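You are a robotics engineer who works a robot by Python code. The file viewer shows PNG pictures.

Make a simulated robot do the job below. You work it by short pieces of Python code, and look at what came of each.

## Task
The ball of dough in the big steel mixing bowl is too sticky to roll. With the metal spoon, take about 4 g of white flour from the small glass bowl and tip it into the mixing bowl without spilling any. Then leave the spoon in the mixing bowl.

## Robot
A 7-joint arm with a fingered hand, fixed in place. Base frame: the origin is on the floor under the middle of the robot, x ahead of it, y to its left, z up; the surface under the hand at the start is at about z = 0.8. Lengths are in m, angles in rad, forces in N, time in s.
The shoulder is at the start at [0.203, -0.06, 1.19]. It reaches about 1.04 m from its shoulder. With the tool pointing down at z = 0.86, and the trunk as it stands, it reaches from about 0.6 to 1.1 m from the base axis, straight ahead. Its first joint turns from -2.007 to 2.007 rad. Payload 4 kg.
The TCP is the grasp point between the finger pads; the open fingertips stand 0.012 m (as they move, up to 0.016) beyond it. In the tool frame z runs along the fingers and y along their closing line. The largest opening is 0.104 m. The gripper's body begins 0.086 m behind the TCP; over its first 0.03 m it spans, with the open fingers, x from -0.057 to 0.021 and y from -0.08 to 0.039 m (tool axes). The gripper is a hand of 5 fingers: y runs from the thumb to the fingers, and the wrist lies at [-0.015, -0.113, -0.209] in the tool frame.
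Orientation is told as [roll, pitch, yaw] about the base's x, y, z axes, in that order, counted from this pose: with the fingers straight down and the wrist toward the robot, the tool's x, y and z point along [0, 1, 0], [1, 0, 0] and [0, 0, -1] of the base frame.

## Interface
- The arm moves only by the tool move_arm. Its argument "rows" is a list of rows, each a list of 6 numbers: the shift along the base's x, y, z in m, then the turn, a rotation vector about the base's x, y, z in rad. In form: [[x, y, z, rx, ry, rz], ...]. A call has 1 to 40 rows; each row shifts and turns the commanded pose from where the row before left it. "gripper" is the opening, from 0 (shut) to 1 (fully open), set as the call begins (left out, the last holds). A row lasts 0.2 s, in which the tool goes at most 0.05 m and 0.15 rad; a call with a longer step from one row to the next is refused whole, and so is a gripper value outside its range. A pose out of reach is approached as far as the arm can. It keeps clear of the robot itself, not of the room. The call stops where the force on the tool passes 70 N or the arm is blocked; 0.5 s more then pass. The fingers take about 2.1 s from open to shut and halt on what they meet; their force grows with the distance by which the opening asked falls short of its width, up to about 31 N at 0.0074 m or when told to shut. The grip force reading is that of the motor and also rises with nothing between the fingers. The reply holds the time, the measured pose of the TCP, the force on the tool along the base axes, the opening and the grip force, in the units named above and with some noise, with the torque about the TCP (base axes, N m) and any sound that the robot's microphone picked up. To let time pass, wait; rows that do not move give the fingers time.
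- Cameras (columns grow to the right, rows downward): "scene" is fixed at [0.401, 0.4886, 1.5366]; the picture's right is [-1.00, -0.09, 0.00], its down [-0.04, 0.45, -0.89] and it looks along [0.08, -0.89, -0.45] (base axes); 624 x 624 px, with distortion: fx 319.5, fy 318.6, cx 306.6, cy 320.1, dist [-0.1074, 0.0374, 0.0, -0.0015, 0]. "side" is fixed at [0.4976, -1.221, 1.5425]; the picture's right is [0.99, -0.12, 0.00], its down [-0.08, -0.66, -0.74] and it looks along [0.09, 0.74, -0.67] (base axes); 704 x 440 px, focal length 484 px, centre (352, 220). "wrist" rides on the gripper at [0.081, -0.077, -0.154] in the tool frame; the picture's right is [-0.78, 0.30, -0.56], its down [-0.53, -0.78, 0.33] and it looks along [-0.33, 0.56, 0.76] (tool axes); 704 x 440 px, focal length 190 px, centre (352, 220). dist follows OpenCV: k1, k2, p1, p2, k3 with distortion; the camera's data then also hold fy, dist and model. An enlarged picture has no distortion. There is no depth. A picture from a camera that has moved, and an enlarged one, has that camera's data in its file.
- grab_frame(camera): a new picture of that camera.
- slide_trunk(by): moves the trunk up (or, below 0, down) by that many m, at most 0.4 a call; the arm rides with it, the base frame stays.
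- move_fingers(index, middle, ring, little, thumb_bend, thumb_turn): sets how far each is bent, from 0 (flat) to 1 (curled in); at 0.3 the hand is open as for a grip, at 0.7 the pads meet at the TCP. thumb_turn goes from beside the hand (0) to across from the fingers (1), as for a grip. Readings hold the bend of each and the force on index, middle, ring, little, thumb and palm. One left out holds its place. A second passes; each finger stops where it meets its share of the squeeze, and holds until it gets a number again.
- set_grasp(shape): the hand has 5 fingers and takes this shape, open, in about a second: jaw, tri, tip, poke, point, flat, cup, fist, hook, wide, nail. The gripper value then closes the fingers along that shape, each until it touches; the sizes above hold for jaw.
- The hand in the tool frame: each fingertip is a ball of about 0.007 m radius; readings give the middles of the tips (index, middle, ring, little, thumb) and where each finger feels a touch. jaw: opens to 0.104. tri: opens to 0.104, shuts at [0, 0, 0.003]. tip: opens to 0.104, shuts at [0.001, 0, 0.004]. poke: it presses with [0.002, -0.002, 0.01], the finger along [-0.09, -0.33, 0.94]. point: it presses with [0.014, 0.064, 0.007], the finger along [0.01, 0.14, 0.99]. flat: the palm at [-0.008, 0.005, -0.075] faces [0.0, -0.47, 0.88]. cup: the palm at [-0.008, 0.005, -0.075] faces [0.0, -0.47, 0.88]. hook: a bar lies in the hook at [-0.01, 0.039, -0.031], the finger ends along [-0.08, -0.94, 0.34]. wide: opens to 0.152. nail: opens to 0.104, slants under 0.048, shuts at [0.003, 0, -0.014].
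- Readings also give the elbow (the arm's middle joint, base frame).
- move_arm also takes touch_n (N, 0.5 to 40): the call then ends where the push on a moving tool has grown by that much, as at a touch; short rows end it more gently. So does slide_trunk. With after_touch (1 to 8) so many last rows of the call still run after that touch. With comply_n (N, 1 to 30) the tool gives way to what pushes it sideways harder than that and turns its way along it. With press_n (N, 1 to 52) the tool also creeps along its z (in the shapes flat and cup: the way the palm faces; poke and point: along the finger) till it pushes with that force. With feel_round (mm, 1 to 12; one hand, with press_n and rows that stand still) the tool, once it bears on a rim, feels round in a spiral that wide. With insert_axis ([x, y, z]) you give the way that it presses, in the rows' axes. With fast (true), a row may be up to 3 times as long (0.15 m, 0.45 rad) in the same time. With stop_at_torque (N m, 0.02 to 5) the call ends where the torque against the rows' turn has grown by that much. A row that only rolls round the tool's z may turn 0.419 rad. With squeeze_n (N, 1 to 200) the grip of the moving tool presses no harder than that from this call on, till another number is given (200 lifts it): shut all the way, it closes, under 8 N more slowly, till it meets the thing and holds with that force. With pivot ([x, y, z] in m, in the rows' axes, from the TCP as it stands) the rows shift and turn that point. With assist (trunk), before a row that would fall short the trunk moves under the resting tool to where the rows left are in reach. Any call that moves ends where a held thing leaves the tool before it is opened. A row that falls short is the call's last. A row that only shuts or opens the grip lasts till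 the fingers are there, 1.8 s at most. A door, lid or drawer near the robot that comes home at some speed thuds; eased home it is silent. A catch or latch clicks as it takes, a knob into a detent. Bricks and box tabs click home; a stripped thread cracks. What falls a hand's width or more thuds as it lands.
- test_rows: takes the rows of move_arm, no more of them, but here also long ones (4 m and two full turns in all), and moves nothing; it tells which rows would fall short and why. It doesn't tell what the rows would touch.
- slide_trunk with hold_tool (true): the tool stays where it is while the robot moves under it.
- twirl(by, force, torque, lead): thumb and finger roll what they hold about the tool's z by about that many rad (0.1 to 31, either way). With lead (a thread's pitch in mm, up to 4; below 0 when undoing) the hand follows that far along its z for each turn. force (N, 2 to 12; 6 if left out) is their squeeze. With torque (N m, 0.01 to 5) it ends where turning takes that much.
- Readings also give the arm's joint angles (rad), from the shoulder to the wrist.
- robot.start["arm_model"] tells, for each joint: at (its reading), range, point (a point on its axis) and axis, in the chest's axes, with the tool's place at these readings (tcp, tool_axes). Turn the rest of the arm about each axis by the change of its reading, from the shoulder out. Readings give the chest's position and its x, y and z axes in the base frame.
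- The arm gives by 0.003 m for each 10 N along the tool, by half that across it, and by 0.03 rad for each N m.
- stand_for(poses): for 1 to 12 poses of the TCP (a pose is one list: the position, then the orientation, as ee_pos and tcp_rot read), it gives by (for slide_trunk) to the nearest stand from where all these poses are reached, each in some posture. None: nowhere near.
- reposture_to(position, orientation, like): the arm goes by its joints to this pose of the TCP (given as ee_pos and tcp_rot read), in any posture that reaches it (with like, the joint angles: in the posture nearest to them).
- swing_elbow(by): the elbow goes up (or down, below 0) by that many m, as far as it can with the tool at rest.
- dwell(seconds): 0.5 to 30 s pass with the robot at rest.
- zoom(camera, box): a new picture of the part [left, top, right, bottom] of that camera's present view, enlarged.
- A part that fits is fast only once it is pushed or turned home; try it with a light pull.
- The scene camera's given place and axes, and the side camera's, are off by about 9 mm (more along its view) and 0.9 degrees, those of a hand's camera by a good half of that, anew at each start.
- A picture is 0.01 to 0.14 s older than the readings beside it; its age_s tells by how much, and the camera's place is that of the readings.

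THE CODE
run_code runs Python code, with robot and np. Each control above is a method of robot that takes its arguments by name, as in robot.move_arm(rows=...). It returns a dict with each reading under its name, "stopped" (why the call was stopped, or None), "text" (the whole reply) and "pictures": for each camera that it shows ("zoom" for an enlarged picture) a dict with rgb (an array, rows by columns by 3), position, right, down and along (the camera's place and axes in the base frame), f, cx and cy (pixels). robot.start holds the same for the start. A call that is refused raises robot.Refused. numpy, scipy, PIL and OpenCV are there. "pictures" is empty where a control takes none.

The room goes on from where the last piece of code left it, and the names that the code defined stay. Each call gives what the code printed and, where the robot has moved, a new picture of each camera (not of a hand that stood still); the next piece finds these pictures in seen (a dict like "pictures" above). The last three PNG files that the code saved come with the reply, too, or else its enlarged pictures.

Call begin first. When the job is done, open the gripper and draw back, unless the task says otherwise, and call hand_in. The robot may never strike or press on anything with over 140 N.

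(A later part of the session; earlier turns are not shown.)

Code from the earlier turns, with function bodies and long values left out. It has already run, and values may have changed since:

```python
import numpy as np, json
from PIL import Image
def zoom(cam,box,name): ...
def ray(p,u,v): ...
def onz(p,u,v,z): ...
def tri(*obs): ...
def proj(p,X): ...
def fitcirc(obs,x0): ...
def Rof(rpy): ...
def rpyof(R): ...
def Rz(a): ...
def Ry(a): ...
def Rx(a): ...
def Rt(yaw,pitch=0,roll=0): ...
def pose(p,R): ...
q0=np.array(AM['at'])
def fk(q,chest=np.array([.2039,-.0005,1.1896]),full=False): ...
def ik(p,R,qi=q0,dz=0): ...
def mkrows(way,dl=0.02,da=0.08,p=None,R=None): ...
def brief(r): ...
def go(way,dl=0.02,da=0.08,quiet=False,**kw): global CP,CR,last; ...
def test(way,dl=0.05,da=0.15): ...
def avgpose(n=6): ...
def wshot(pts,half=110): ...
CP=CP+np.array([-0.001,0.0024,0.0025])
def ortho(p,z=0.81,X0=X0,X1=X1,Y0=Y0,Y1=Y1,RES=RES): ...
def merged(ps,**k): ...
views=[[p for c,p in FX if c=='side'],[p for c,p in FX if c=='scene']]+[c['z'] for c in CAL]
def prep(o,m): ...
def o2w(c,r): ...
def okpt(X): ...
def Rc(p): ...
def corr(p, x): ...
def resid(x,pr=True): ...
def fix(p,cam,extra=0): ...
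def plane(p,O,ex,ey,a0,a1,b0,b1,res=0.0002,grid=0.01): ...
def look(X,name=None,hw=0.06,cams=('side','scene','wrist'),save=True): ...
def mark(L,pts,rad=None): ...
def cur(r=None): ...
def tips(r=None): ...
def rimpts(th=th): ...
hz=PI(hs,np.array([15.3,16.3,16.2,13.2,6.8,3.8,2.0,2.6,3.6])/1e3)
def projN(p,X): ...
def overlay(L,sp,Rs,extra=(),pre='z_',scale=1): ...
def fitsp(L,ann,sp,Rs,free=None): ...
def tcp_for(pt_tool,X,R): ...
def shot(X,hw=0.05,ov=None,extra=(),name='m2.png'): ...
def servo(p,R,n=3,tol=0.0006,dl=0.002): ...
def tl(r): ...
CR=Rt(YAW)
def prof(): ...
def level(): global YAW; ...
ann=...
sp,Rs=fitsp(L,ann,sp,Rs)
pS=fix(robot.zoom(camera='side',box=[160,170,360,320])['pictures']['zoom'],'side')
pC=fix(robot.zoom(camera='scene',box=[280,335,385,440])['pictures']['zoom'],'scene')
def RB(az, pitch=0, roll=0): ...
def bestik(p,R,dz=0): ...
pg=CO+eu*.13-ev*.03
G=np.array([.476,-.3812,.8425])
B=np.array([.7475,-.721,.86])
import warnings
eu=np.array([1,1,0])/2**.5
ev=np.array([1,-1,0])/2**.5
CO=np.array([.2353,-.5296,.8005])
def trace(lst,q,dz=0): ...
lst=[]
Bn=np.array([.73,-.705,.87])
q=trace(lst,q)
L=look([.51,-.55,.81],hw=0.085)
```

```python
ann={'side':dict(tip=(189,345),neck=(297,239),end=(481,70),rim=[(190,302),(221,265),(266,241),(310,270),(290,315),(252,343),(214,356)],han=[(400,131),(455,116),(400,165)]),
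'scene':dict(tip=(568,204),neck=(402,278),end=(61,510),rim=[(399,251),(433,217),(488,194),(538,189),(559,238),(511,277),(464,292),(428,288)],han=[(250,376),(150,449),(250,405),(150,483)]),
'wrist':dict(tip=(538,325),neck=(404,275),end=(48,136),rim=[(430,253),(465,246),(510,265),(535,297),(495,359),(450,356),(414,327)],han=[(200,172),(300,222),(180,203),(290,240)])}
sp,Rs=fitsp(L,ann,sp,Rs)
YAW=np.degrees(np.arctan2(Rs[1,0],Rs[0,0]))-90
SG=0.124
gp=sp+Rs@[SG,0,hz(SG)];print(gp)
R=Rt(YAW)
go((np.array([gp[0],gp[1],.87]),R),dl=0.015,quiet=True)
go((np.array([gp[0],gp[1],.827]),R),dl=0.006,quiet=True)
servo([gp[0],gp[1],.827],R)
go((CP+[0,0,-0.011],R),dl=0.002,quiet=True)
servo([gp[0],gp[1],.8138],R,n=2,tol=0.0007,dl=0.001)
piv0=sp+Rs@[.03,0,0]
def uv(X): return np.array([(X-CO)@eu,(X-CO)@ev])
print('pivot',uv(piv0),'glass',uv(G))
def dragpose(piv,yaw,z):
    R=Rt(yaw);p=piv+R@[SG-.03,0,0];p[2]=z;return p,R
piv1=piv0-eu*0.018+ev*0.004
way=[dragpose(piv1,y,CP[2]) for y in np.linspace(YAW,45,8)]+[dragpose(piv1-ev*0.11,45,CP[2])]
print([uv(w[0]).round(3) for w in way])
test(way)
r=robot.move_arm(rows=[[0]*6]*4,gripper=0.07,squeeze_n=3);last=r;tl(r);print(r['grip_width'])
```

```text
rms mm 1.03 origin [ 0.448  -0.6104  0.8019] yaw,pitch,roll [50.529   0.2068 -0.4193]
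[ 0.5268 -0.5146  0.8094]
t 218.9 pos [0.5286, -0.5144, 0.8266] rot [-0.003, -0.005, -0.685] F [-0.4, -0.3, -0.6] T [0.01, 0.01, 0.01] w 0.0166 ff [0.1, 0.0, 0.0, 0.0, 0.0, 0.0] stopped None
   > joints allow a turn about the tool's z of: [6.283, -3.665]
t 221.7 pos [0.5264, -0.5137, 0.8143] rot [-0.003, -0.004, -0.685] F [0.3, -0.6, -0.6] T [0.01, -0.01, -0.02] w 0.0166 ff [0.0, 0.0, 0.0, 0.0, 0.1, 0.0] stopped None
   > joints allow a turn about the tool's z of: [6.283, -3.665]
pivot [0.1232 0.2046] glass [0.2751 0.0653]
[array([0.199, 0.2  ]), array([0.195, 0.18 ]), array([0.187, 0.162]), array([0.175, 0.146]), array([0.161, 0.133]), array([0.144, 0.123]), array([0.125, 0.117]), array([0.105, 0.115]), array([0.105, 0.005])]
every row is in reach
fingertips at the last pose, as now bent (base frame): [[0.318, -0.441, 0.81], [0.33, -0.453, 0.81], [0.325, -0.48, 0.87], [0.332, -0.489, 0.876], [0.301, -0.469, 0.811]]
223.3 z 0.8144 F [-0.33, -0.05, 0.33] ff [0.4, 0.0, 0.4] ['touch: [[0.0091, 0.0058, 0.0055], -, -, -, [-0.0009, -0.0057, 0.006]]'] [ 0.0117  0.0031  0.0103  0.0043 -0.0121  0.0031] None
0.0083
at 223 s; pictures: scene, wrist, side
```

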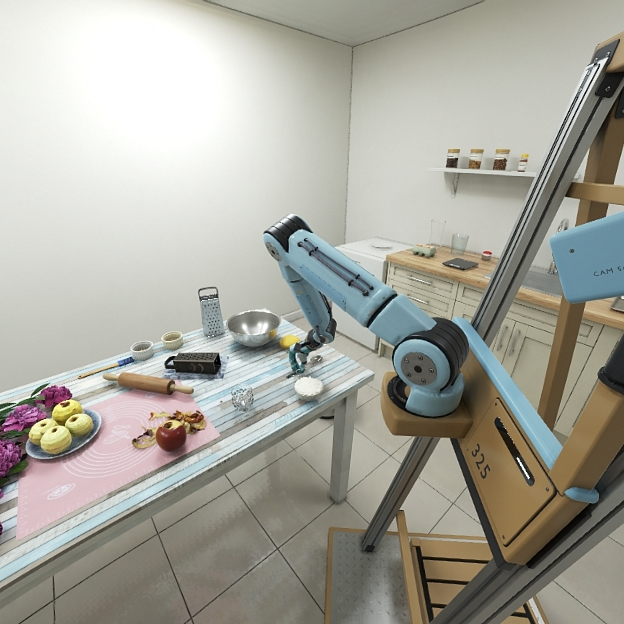

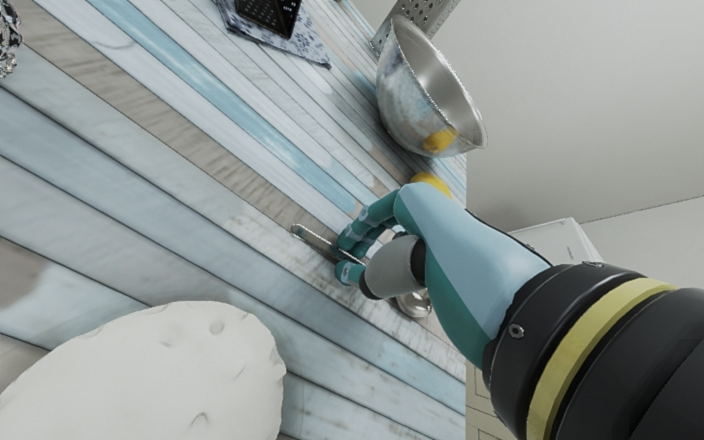

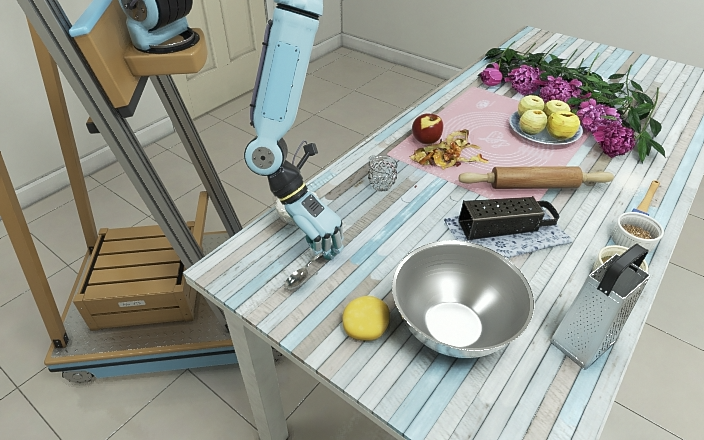

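```python
r=robot.move_arm(rows=[[0]*6]*4,gripper=0.035,squeeze_n=2.5);last=r;tl(r);print(r['grip_width'])
P0,R0g=cur(); spT=R0g.T@(sp-P0); RsT=R0g.T@Rs
def spnow(r=None):
    p,R=cur(r);return p+R@spT,R@RsT
r=go(way[0],dl=0.002,quiet=True);tl(r)
s_,R_=spnow();L=shot(s_+R_@[.09,0,.01],hw=0.075,ov=(s_,R_))
```

```text
224.4 z 0.8147 F [-0.3, 0.11, 0.81] ff [1.5, 0.7, 1.8] ['touch: [[0.0087, 0.0047, 0.0062], [-0.0079, 0.0032, 0.0045], -, -, [-0.0004, -0.0061, 0.0065]]'] [ 0.0094  0.0034  0.0098  0.0036 -0.0109  0.0032] None
0.0064
226.9 z 0.8149 F [-0.1, 0.3, 1.6] ff [1.0, 0.7, 2.1] ['touch: [[0.0091, 0.004, 0.0057], [-0.0078, 0.0034, 0.0051], -, -, [-0.0017, -0.0061, 0.0066]]'] [ 0.0094  0.0034  0.01    0.003  -0.0107  0.0033] None
at 227 s; pictures: scene, wrist, side, m2.png
```

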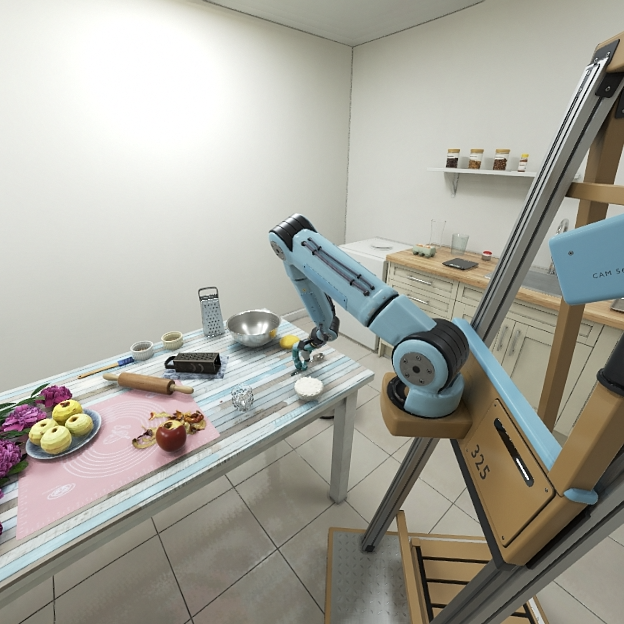

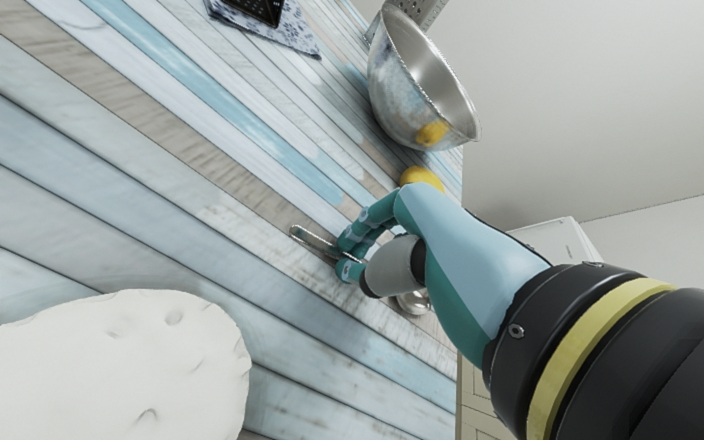

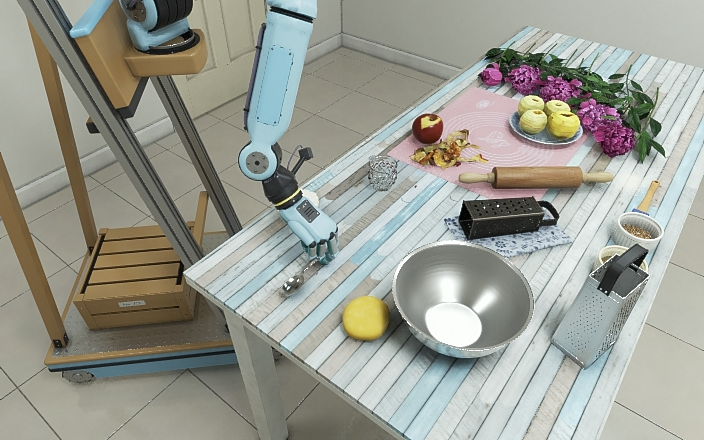

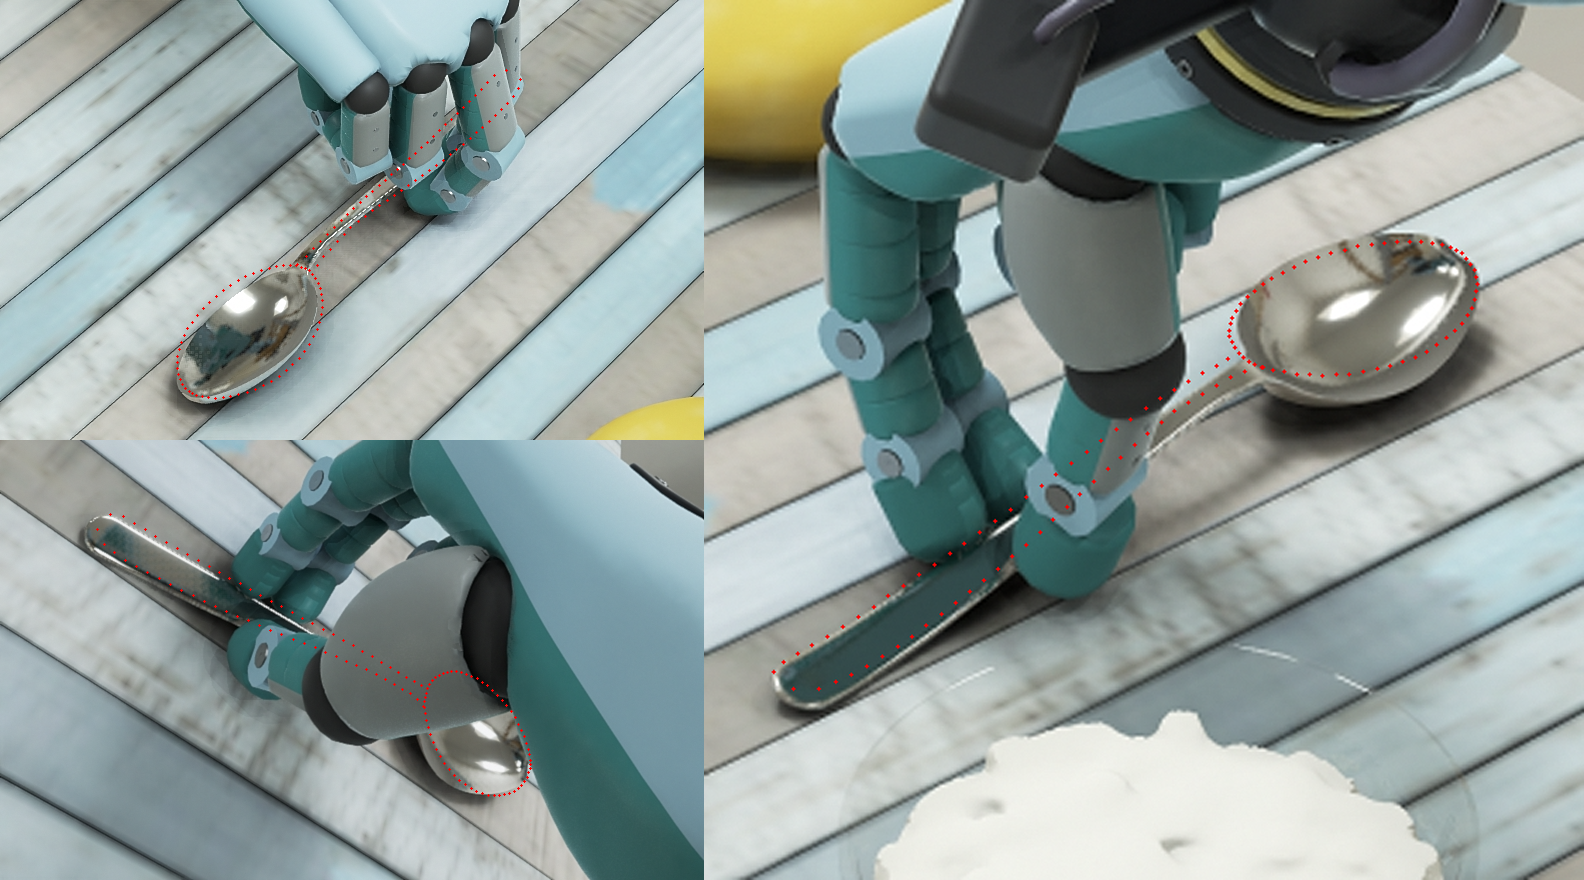

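```python
zc=CP[2]-0.0007
def dragstep(piv,yaw):
    global zc
    r=go(dragpose(piv,yaw,zc),dl=0.003,da=0.03,quiet=True);tl(r)
    zc+=0.5*(0.8138-r['ee_pos'][2])
    return r['stopped'] or max(r['finger forces'])<0.3 or max(r['finger forces'])>6
for y in np.linspace(YAW,45,10)[1:6]:
    if dragstep(piv1,y): break
print(y,last['joint angles'])
s_,R_=spnow();L=shot(s_+R_@[.09,0,.01],hw=0.085,ov=(s_,R_))
```

```text
228.4 z 0.8137 F [-0.1, -1.0, 2.8] ff [2.1, 1.0, 2.3] ['touch: [[0.0091, 0.0056, 0.0062], [-0.0086, 0.0039, 0.0045], -, -, [0.0001, -0.0052, 0.0073]]'] [ 0.0094  0.0034  0.0103  0.0042 -0.0103  0.0027] None
230.0 z 0.8146 F [0.6, 0.5, 1.4] ff [1.4, 0.7, 1.9] ['touch: [[0.0087, 0.0048, 0.007], [-0.0084, 0.004, 0.0049], -, -, [-0.0003, -0.0044, 0.007]]'] [ 0.0094  0.0034  0.0103  0.0042 -0.0102  0.0019] None
231.6 z 0.8135 F [1.3, -0.8, 2.6] ff [2.4, 0.8, 2.7] ['touch: [[0.0082, 0.0048, 0.0055], [-0.0081, 0.0032, 0.0049], -, -, [0.0, -0.0051, 0.007]]'] [ 0.0094  0.0034  0.0103  0.0042 -0.0102  0.0019] None
233.3 z 0.8143 F [0.8, -0.1, 3.3] ff [2.2, 0.6, 2.6] ['touch: [[0.009, 0.0048, 0.0064], [-0.0081, 0.0029, 0.0048], -, -, [0.0001, -0.0049, 0.0069]]'] [ 0.0094  0.0034  0.0091  0.0037 -0.0092  0.0026] None
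235.0 z 0.813 F [1.0, -0.2, 3.2] ff [2.9, 0.7, 2.7] ['touch: [[0.0093, 0.0052, 0.0067], [-0.0082, 0.0032, 0.0048], -, -, [-0.0003, -0.0052, 0.006]]'] [ 0.0094  0.0034  0.0091  0.0037 -0.0103  0.0016] None
7.457339971333042 [0.792, 1.161, -0.641, 1.937, 1.752, 1.182, -2.796]
at 235 s; pictures: scene, wrist, side, m2.png
```

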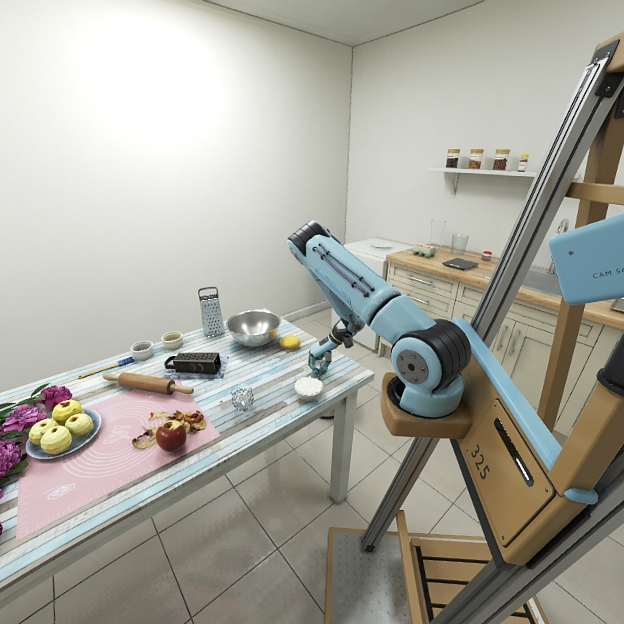

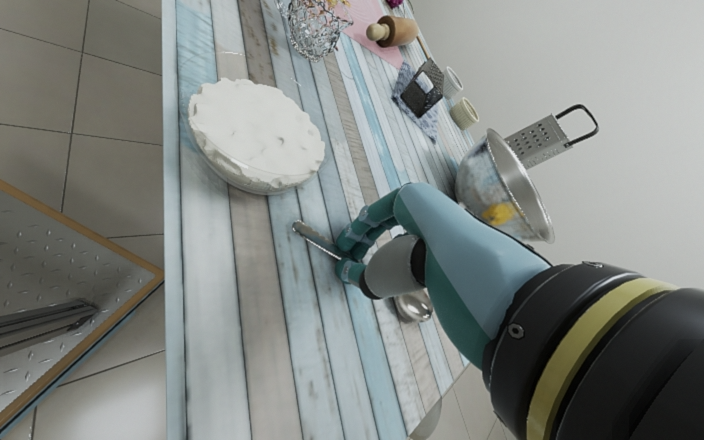

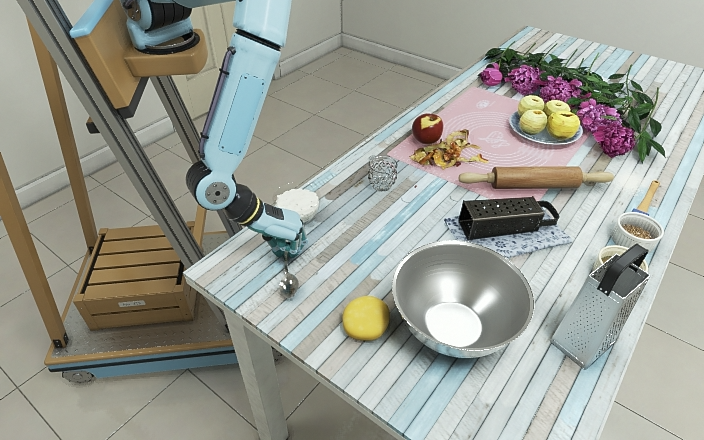

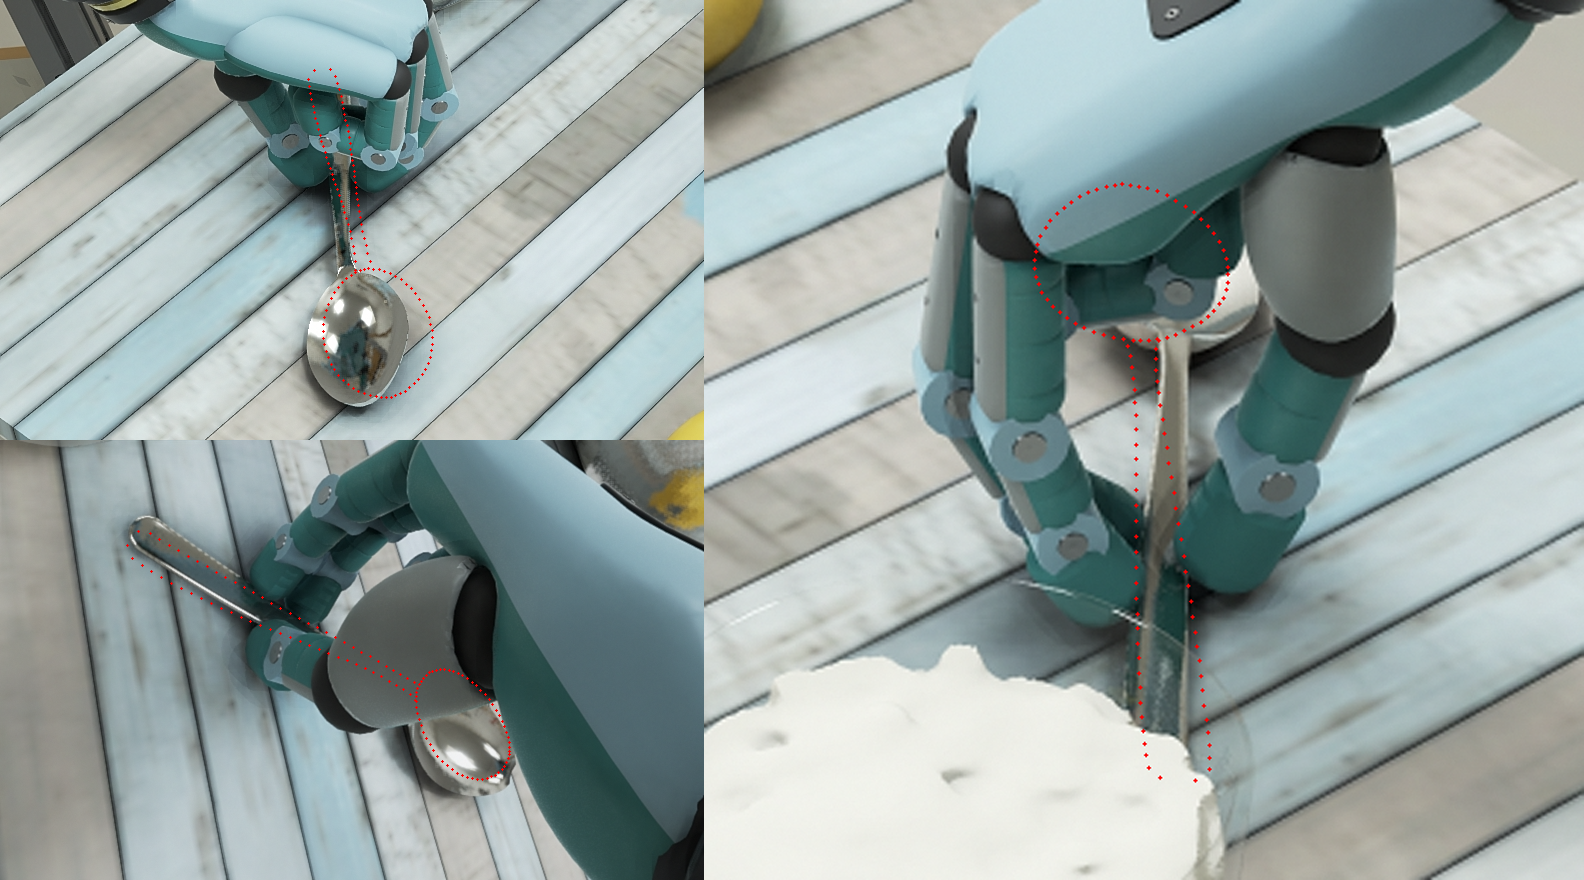

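```python
for y in np.linspace(YAW,45,10)[6:]:
    if dragstep(piv1,y): break
else:
    for d in (0.02,0.04,0.055):
        if dragstep(piv1-ev*d,45): break
print(y,last['joint angles'],uv(cur()[0]))
s_,R_=spnow();L=shot(s_+R_@[.09,0,.01],hw=0.085,ov=(s_,R_))
```

```text
236.6 z 0.815 F [0.6, -0.3, 1.4] ff [1.8, 0.5, 1.8] ['touch: [[0.0094, 0.0051, 0.0068], [-0.008, 0.0027, 0.005], -, -, [-0.001, -0.0066, 0.0076]]'] [ 0.0094  0.0034  0.0091  0.0037 -0.0103  0.0016] None
238.2 z 0.8144 F [1.0, -0.9, 1.8] ff [2.0, 0.5, 1.9] ['touch: [[0.0088, 0.0051, 0.0063], [-0.0079, 0.0025, 0.0052], -, -, [-0.001, -0.007, 0.0069]]'] [ 0.0094  0.0034  0.0091  0.0037 -0.0101  0.0018] None
239.8 z 0.8139 F [-0.2, 0.1, 0.1] ff [1.9, 0.3, 1.8] ['touch: [[0.0092, 0.0053, 0.0073], -, -, -, [0.0, -0.0062, 0.0072]]'] [ 0.0094  0.0034  0.0091  0.0037 -0.0101  0.0018] None
241.5 z 0.8137 F [1.3, 1.3, 1.7] ff [2.3, 0.5, 2.2] ['touch: [[0.0104, 0.0056, 0.0062], [-0.0077, 0.0033, 0.0052], -, -, [-0.0005, -0.006, 0.0061]]'] [ 0.0116  0.0039  0.0091  0.0037 -0.0101  0.0018] None
243.3 z 0.8138 F [0.6, -0.3, 3.1] ff [1.1, 0.5, 2.7] ['touch: [[0.0088, 0.0038, 0.0062], [-0.0081, 0.0032, 0.0054], -, -, [-0.0008, -0.0055, 0.0066]]'] [ 0.0088  0.0041  0.0092  0.0031 -0.011   0.0037] None
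245.0 z 0.8146 F [0.3, -1.0, 3.3] ff [1.6, 1.0, 2.9] ['touch: [[0.0087, 0.0037, 0.0059], [-0.0084, 0.0026, 0.0044], -, -, [0.0002, -0.0063, 0.0065]]'] [ 0.0088  0.0041  0.0092  0.0031 -0.011   0.0037] None
246.6 z 0.8146 F [0.4, -1.0, 2.1] ff [1.3, 1.0, 3.0] ['touch: [[0.0089, 0.004, 0.006], [-0.0078, 0.0026, 0.0042], -, -, [-0.0004, -0.0061, 0.0065]]'] [ 0.0088  0.0041  0.0092  0.0031 -0.0109  0.0026] None
45.0 [1.213, 1.065, -0.274, 1.812, 0.948, 1.004, -3.004] [0.1045 0.0571]
at 247 s; pictures: scene, wrist, side, m2.png
```

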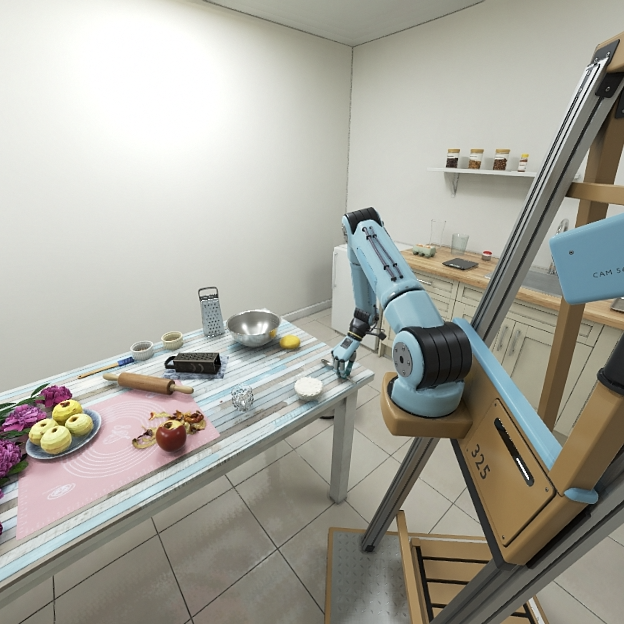

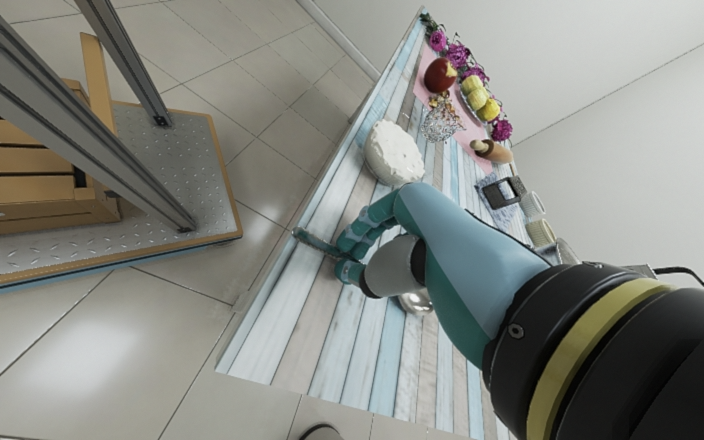

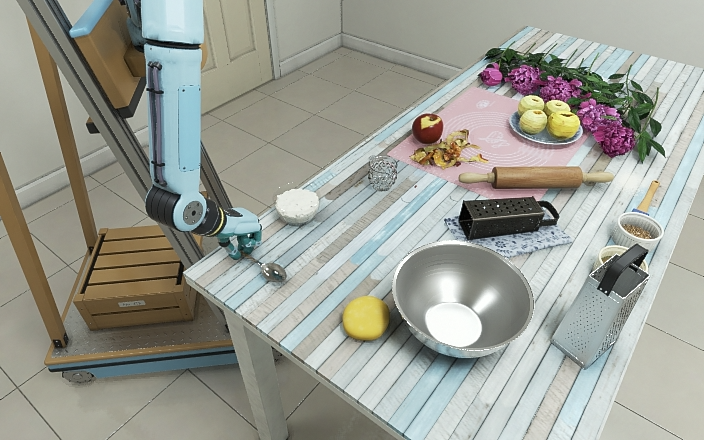

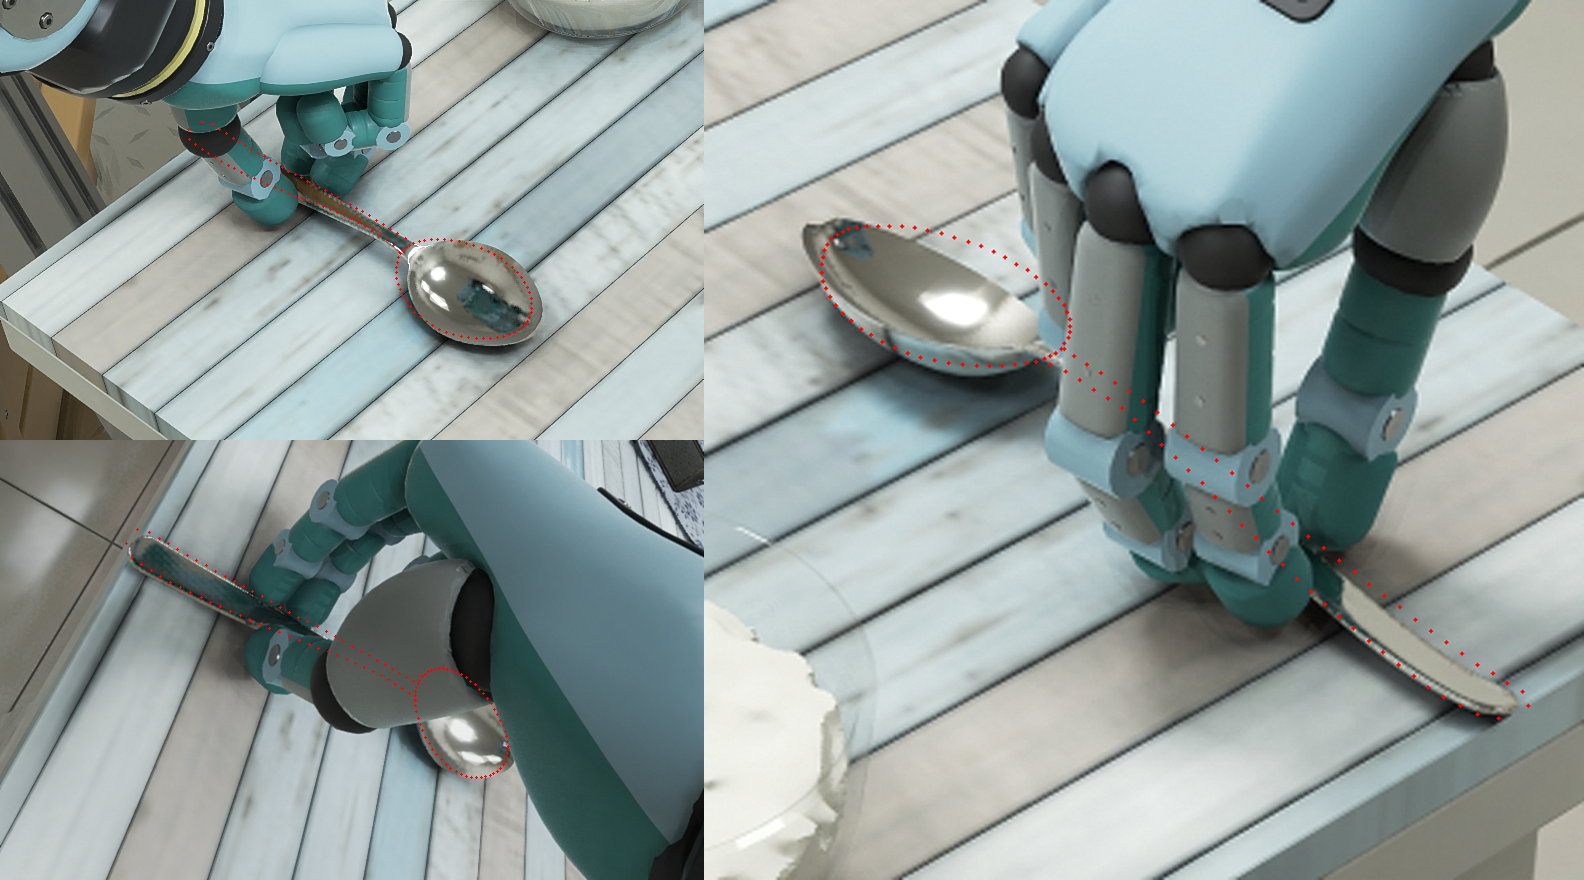

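```python
for d in (0.07,0.085):
    if dragstep(piv1-ev*d,45): break
print(last['joint angles'],uv(cur()[0]))
r=robot.move_arm(rows=[[0]*6]*3,gripper=0.16);last=r;tl(r)
r=go((CP+[0,0,0.006],CR),dl=0.002,quiet=True)
r=go((CP+ev*0.034,CR),dl=0.005)
s_=CO+eu*.105+ev*.155;L=shot(s_-ev*.09+[0,0,.01],hw=0.085)
```

```text
248.2 z 0.8129 F [0.0, -0.8, 2.9] ff [1.6, 1.2, 3.4] ['touch: [[0.0097, 0.0037, 0.0056], [-0.009, 0.0036, 0.0043], -, -, [-0.0001, -0.006, 0.0061]]'] [ 0.0088  0.0041  0.0092  0.0031 -0.0111  0.004 ] None
249.9 z 0.8127 F [0.1, -0.4, 0.9] ff [0.9, 1.0, 2.1] ['touch: [[0.009, 0.0042, 0.0065], [-0.0078, 0.004, 0.005], -, -, [0.0005, -0.0061, 0.0067]]'] [ 0.0088  0.0041  0.0103  0.003  -0.0093  0.0036] None
[1.337, 1.028, -0.154, 1.89, 0.853, 0.895, -3.002] [0.1052 0.0257]
251.4 z 0.8124 F [0.11, -0.21, 0.28] ff [0.0, 0.0, 0.1] [] [ 0.0156  0.0042  0.0152  0.003  -0.0164  0.0038] None
t 254.5 pos [0.3533, -0.4986, 0.8192] rot [0.004, -0.006, 0.784] F [-0.2, 0.1, 0.7] T [-0.01, 0.0, 0.0] w 0.0175 ff [0.0, 0.1, 0.1, 0.0, 0.1, 0.0] stopped None
   > joints allow a turn about the tool's z of: [0.873, -2.269]
  err [-0.0014  0.0016  0.0014] [ 0.007 -0.001 -0.001] q [1.485, 1.035, 0.086, 1.808, 0.611, 0.822, -2.749]
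at 254 s; pictures: scene, wrist, side, m2.png
```

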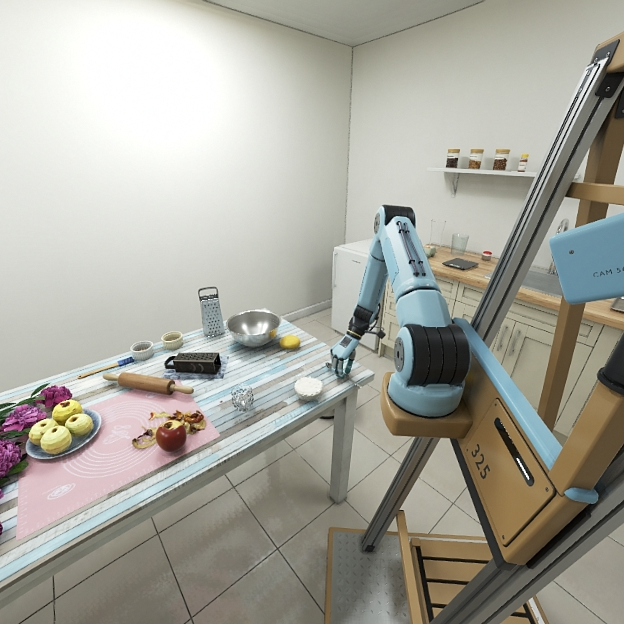

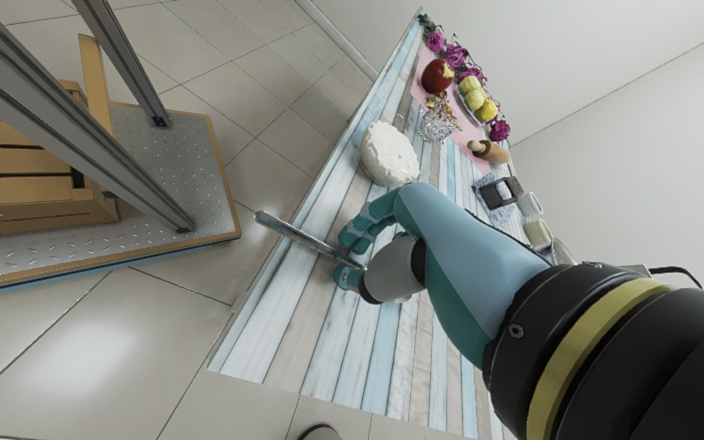

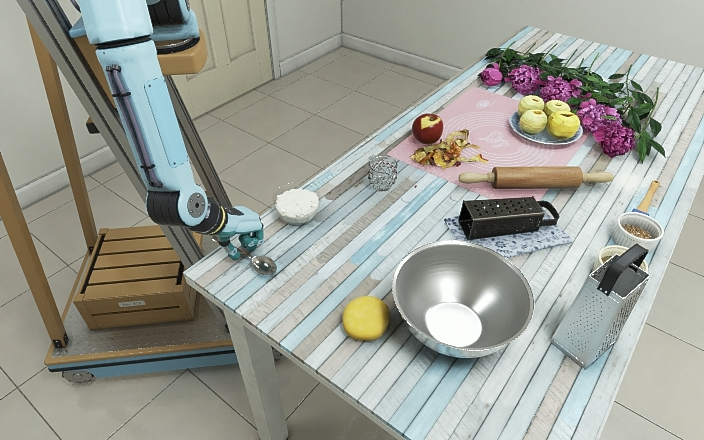

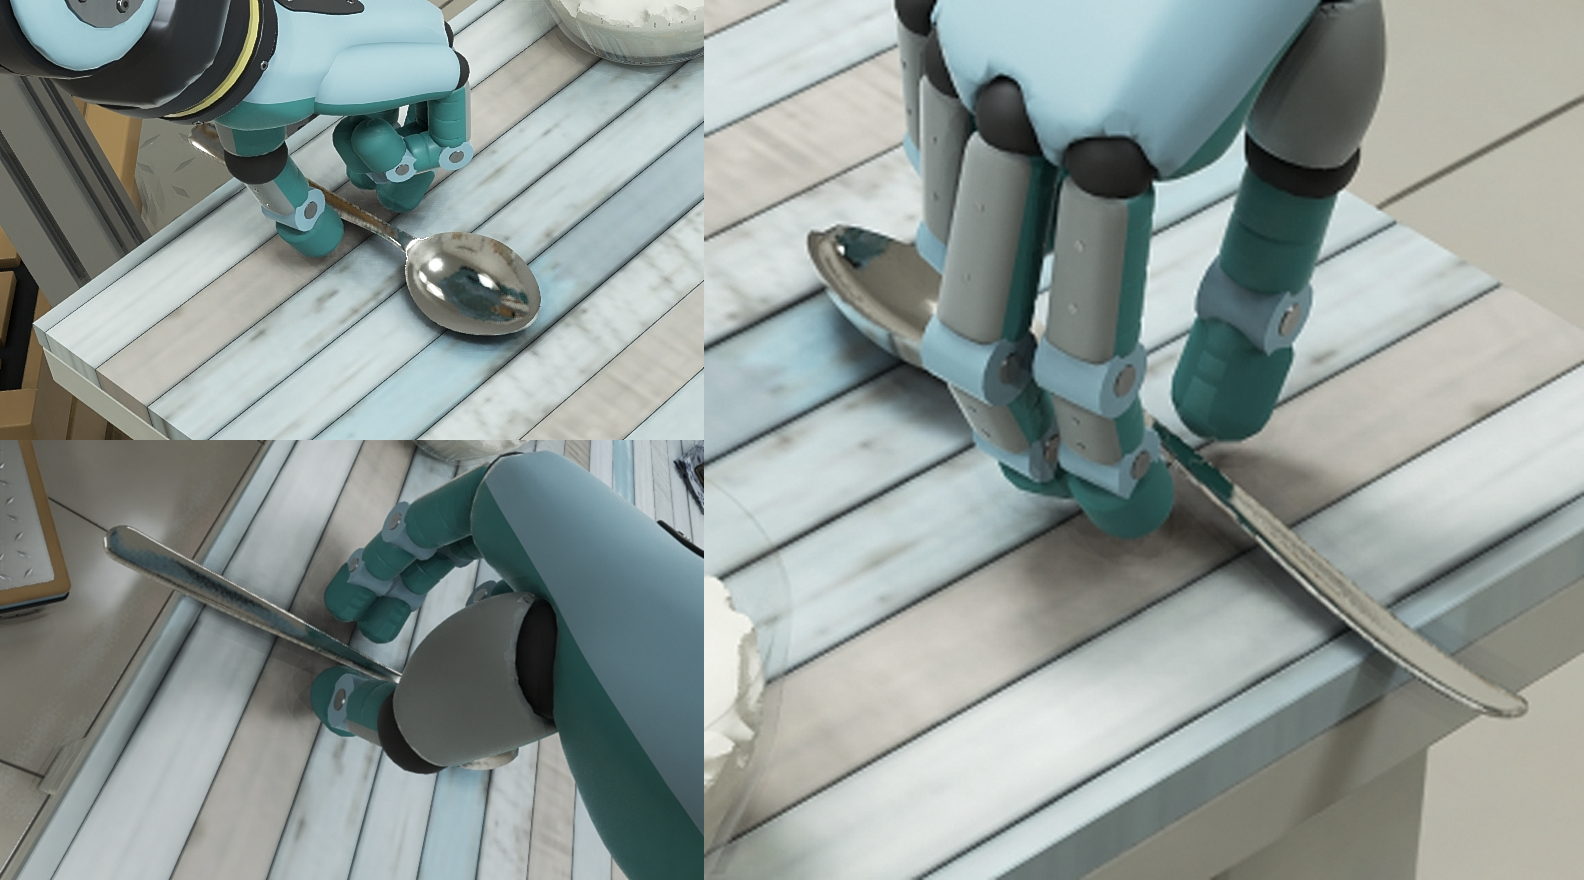

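```python
go((CP+[0,0,-0.0012],CR),dl=0.001)
r=robot.move_arm(rows=[[0]*6]*3,gripper=0.05,squeeze_n=2);last=r;tl(r)
r=robot.move_arm(rows=[[0]*6]*3,gripper=0.012,squeeze_n=2);last=r;tl(r)
for i in range(3):
    r=go((CP-ev*0.009+[0,0,-0.001],CR),dl=0.002,quiet=True);tl(r)
    if r['stopped']:break
print(uv(cur()[0]))
L=shot(CO+eu*.105+ev*.04+[0,0,.01],hw=0.085)
```

```text
t 255.2 pos [0.3527, -0.4979, 0.8192] rot [0.004, -0.006, 0.784] F [-0.2, 0.2, -1.2] T [-0.02, -0.01, 0.01] w 0.0175 ff [0.0, 0.0, 0.0, 0.0, 0.0, 0.0] stopped None
   > joints allow a turn about the tool's z of: [0.873, -2.269]
  err [-0.002   0.0023  0.0026] [ 0.007 -0.001 -0.001] q [1.487, 1.037, 0.084, 1.808, 0.611, 0.82, -2.752]
256.8 z 0.8192 F [-0.02, -0.02, 0.23] ff [1.2, 0.5, 1.1] ['touch: [[0.0081, 0.0035, 0.0065], [-0.0082, 0.003, 0.0037], -, -, [-0.0001, -0.0039, 0.0046]]'] [ 0.0087  0.0037  0.0089  0.004  -0.01    0.0031] None
257.6 z 0.8191 F [0.18, 0.17, 0.52] ff [1.3, 0.4, 1.6] ['touch: [[0.0083, 0.0032, 0.0051], [-0.0086, 0.0028, 0.0037], -, -, [0.0002, -0.0037, 0.0057]]'] [ 0.0087  0.0037  0.0087  0.003  -0.01    0.0031] None
259.1 z 0.8182 F [0.9, 0.1, 0.5] ff [0.9, 0.7, 1.4] ['touch: [[0.0077, 0.0028, 0.0065], [-0.009, 0.0028, 0.0039], -, -, [-0.0004, -0.0042, 0.006]]'] [ 0.0082  0.0039  0.0087  0.003  -0.01    0.0031] None
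260.6 z 0.8177 F [1.2, -0.1, 0.8] ff [0.9, 0.8, 1.7] ['touch: [[0.0078, 0.0022, 0.0055], [-0.0084, 0.0026, 0.0043], -, -, [0.0002, -0.0036, 0.0061]]'] [ 0.0082  0.0039  0.0087  0.003  -0.01    0.0031] None
262.4 z 0.8146 F [0.4, -0.2, 1.3] ff [0.7, 0.7, 2.0] ['touch: [[0.008, 0.0027, 0.0056], [-0.0088, 0.003, 0.0031], -, -, [-0.001, -0.0037, 0.0064]]'] [ 0.0082  0.0039  0.0087  0.003  -0.01    0.0031] None
[0.1066 0.0323]
at 262 s; pictures: scene, wrist, side, m2.png
```

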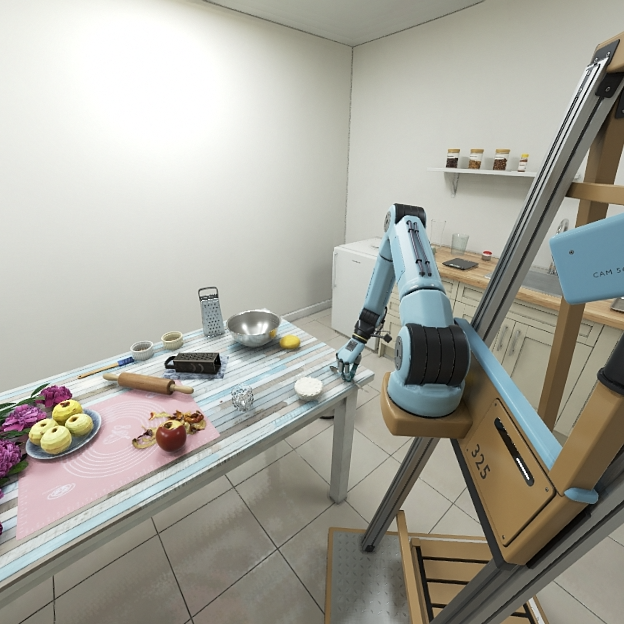

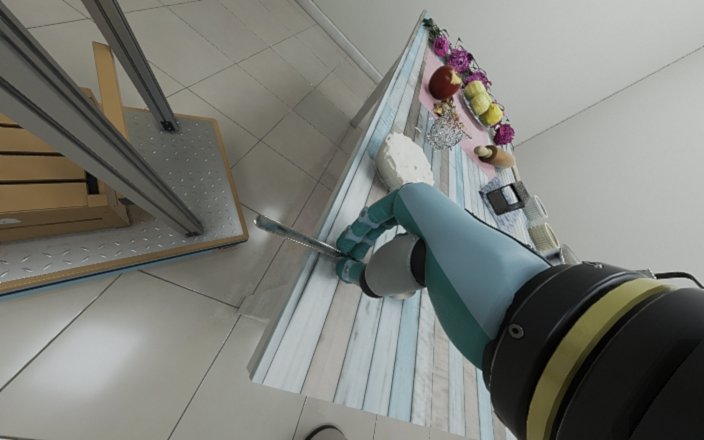

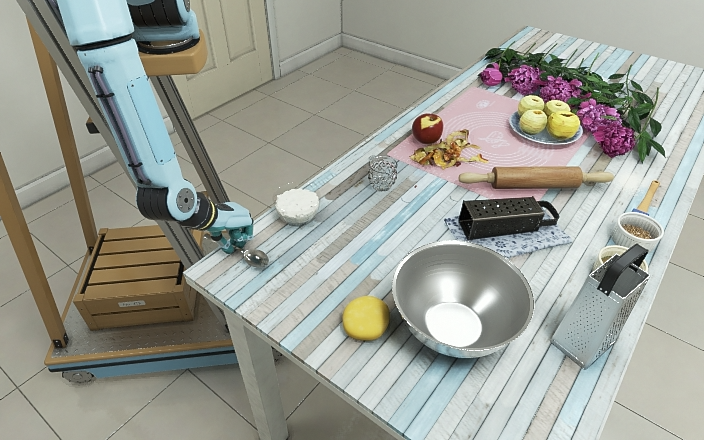

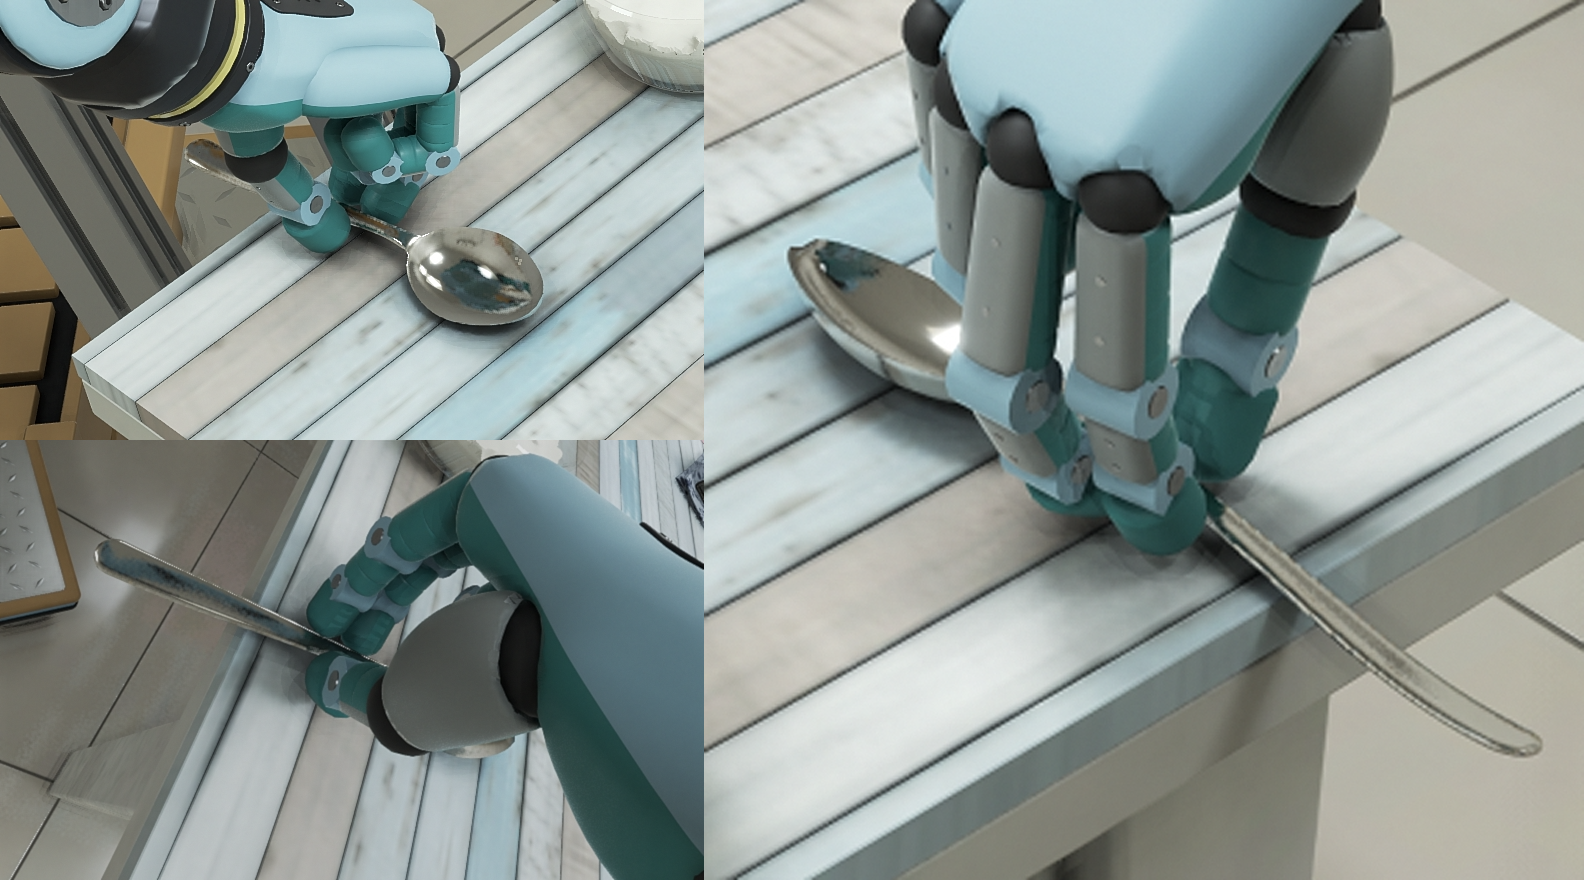

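```python
r=robot.move_arm(rows=[[0]*6]*3,gripper=0.13);last=r;tl(r)
X=CO+eu*.105+ev*.035+[0,0,.01]
a=look(X,hw=0.085,save=False,cams=('scene',))['scene']['rgb']
r=robot.dwell(seconds=6);last=r;tl(r)
b=look(X,hw=0.085,save=False,cams=('scene',))['scene']['rgb']
Image.fromarray(np.hstack([a,b,np.clip(np.abs(a.astype(int)-b)*4,0,255).astype('u1')])).save('m.png')
```

```text
264.0 z 0.8142 F [-0.2, -0.07, 0.78] ff [0.1, 0.1, 0.0] [] [ 0.0134  0.0036  0.0128  0.0042 -0.014   0.0029] None
270.0 z 0.8142 F [0.07, 0.06, -0.08] ff [0.0, 0.0, 0.1] [] [ 0.0134  0.0036  0.014   0.0033 -0.014   0.0029] None
at 270 s; pictures: scene, wrist, side, m.png
```

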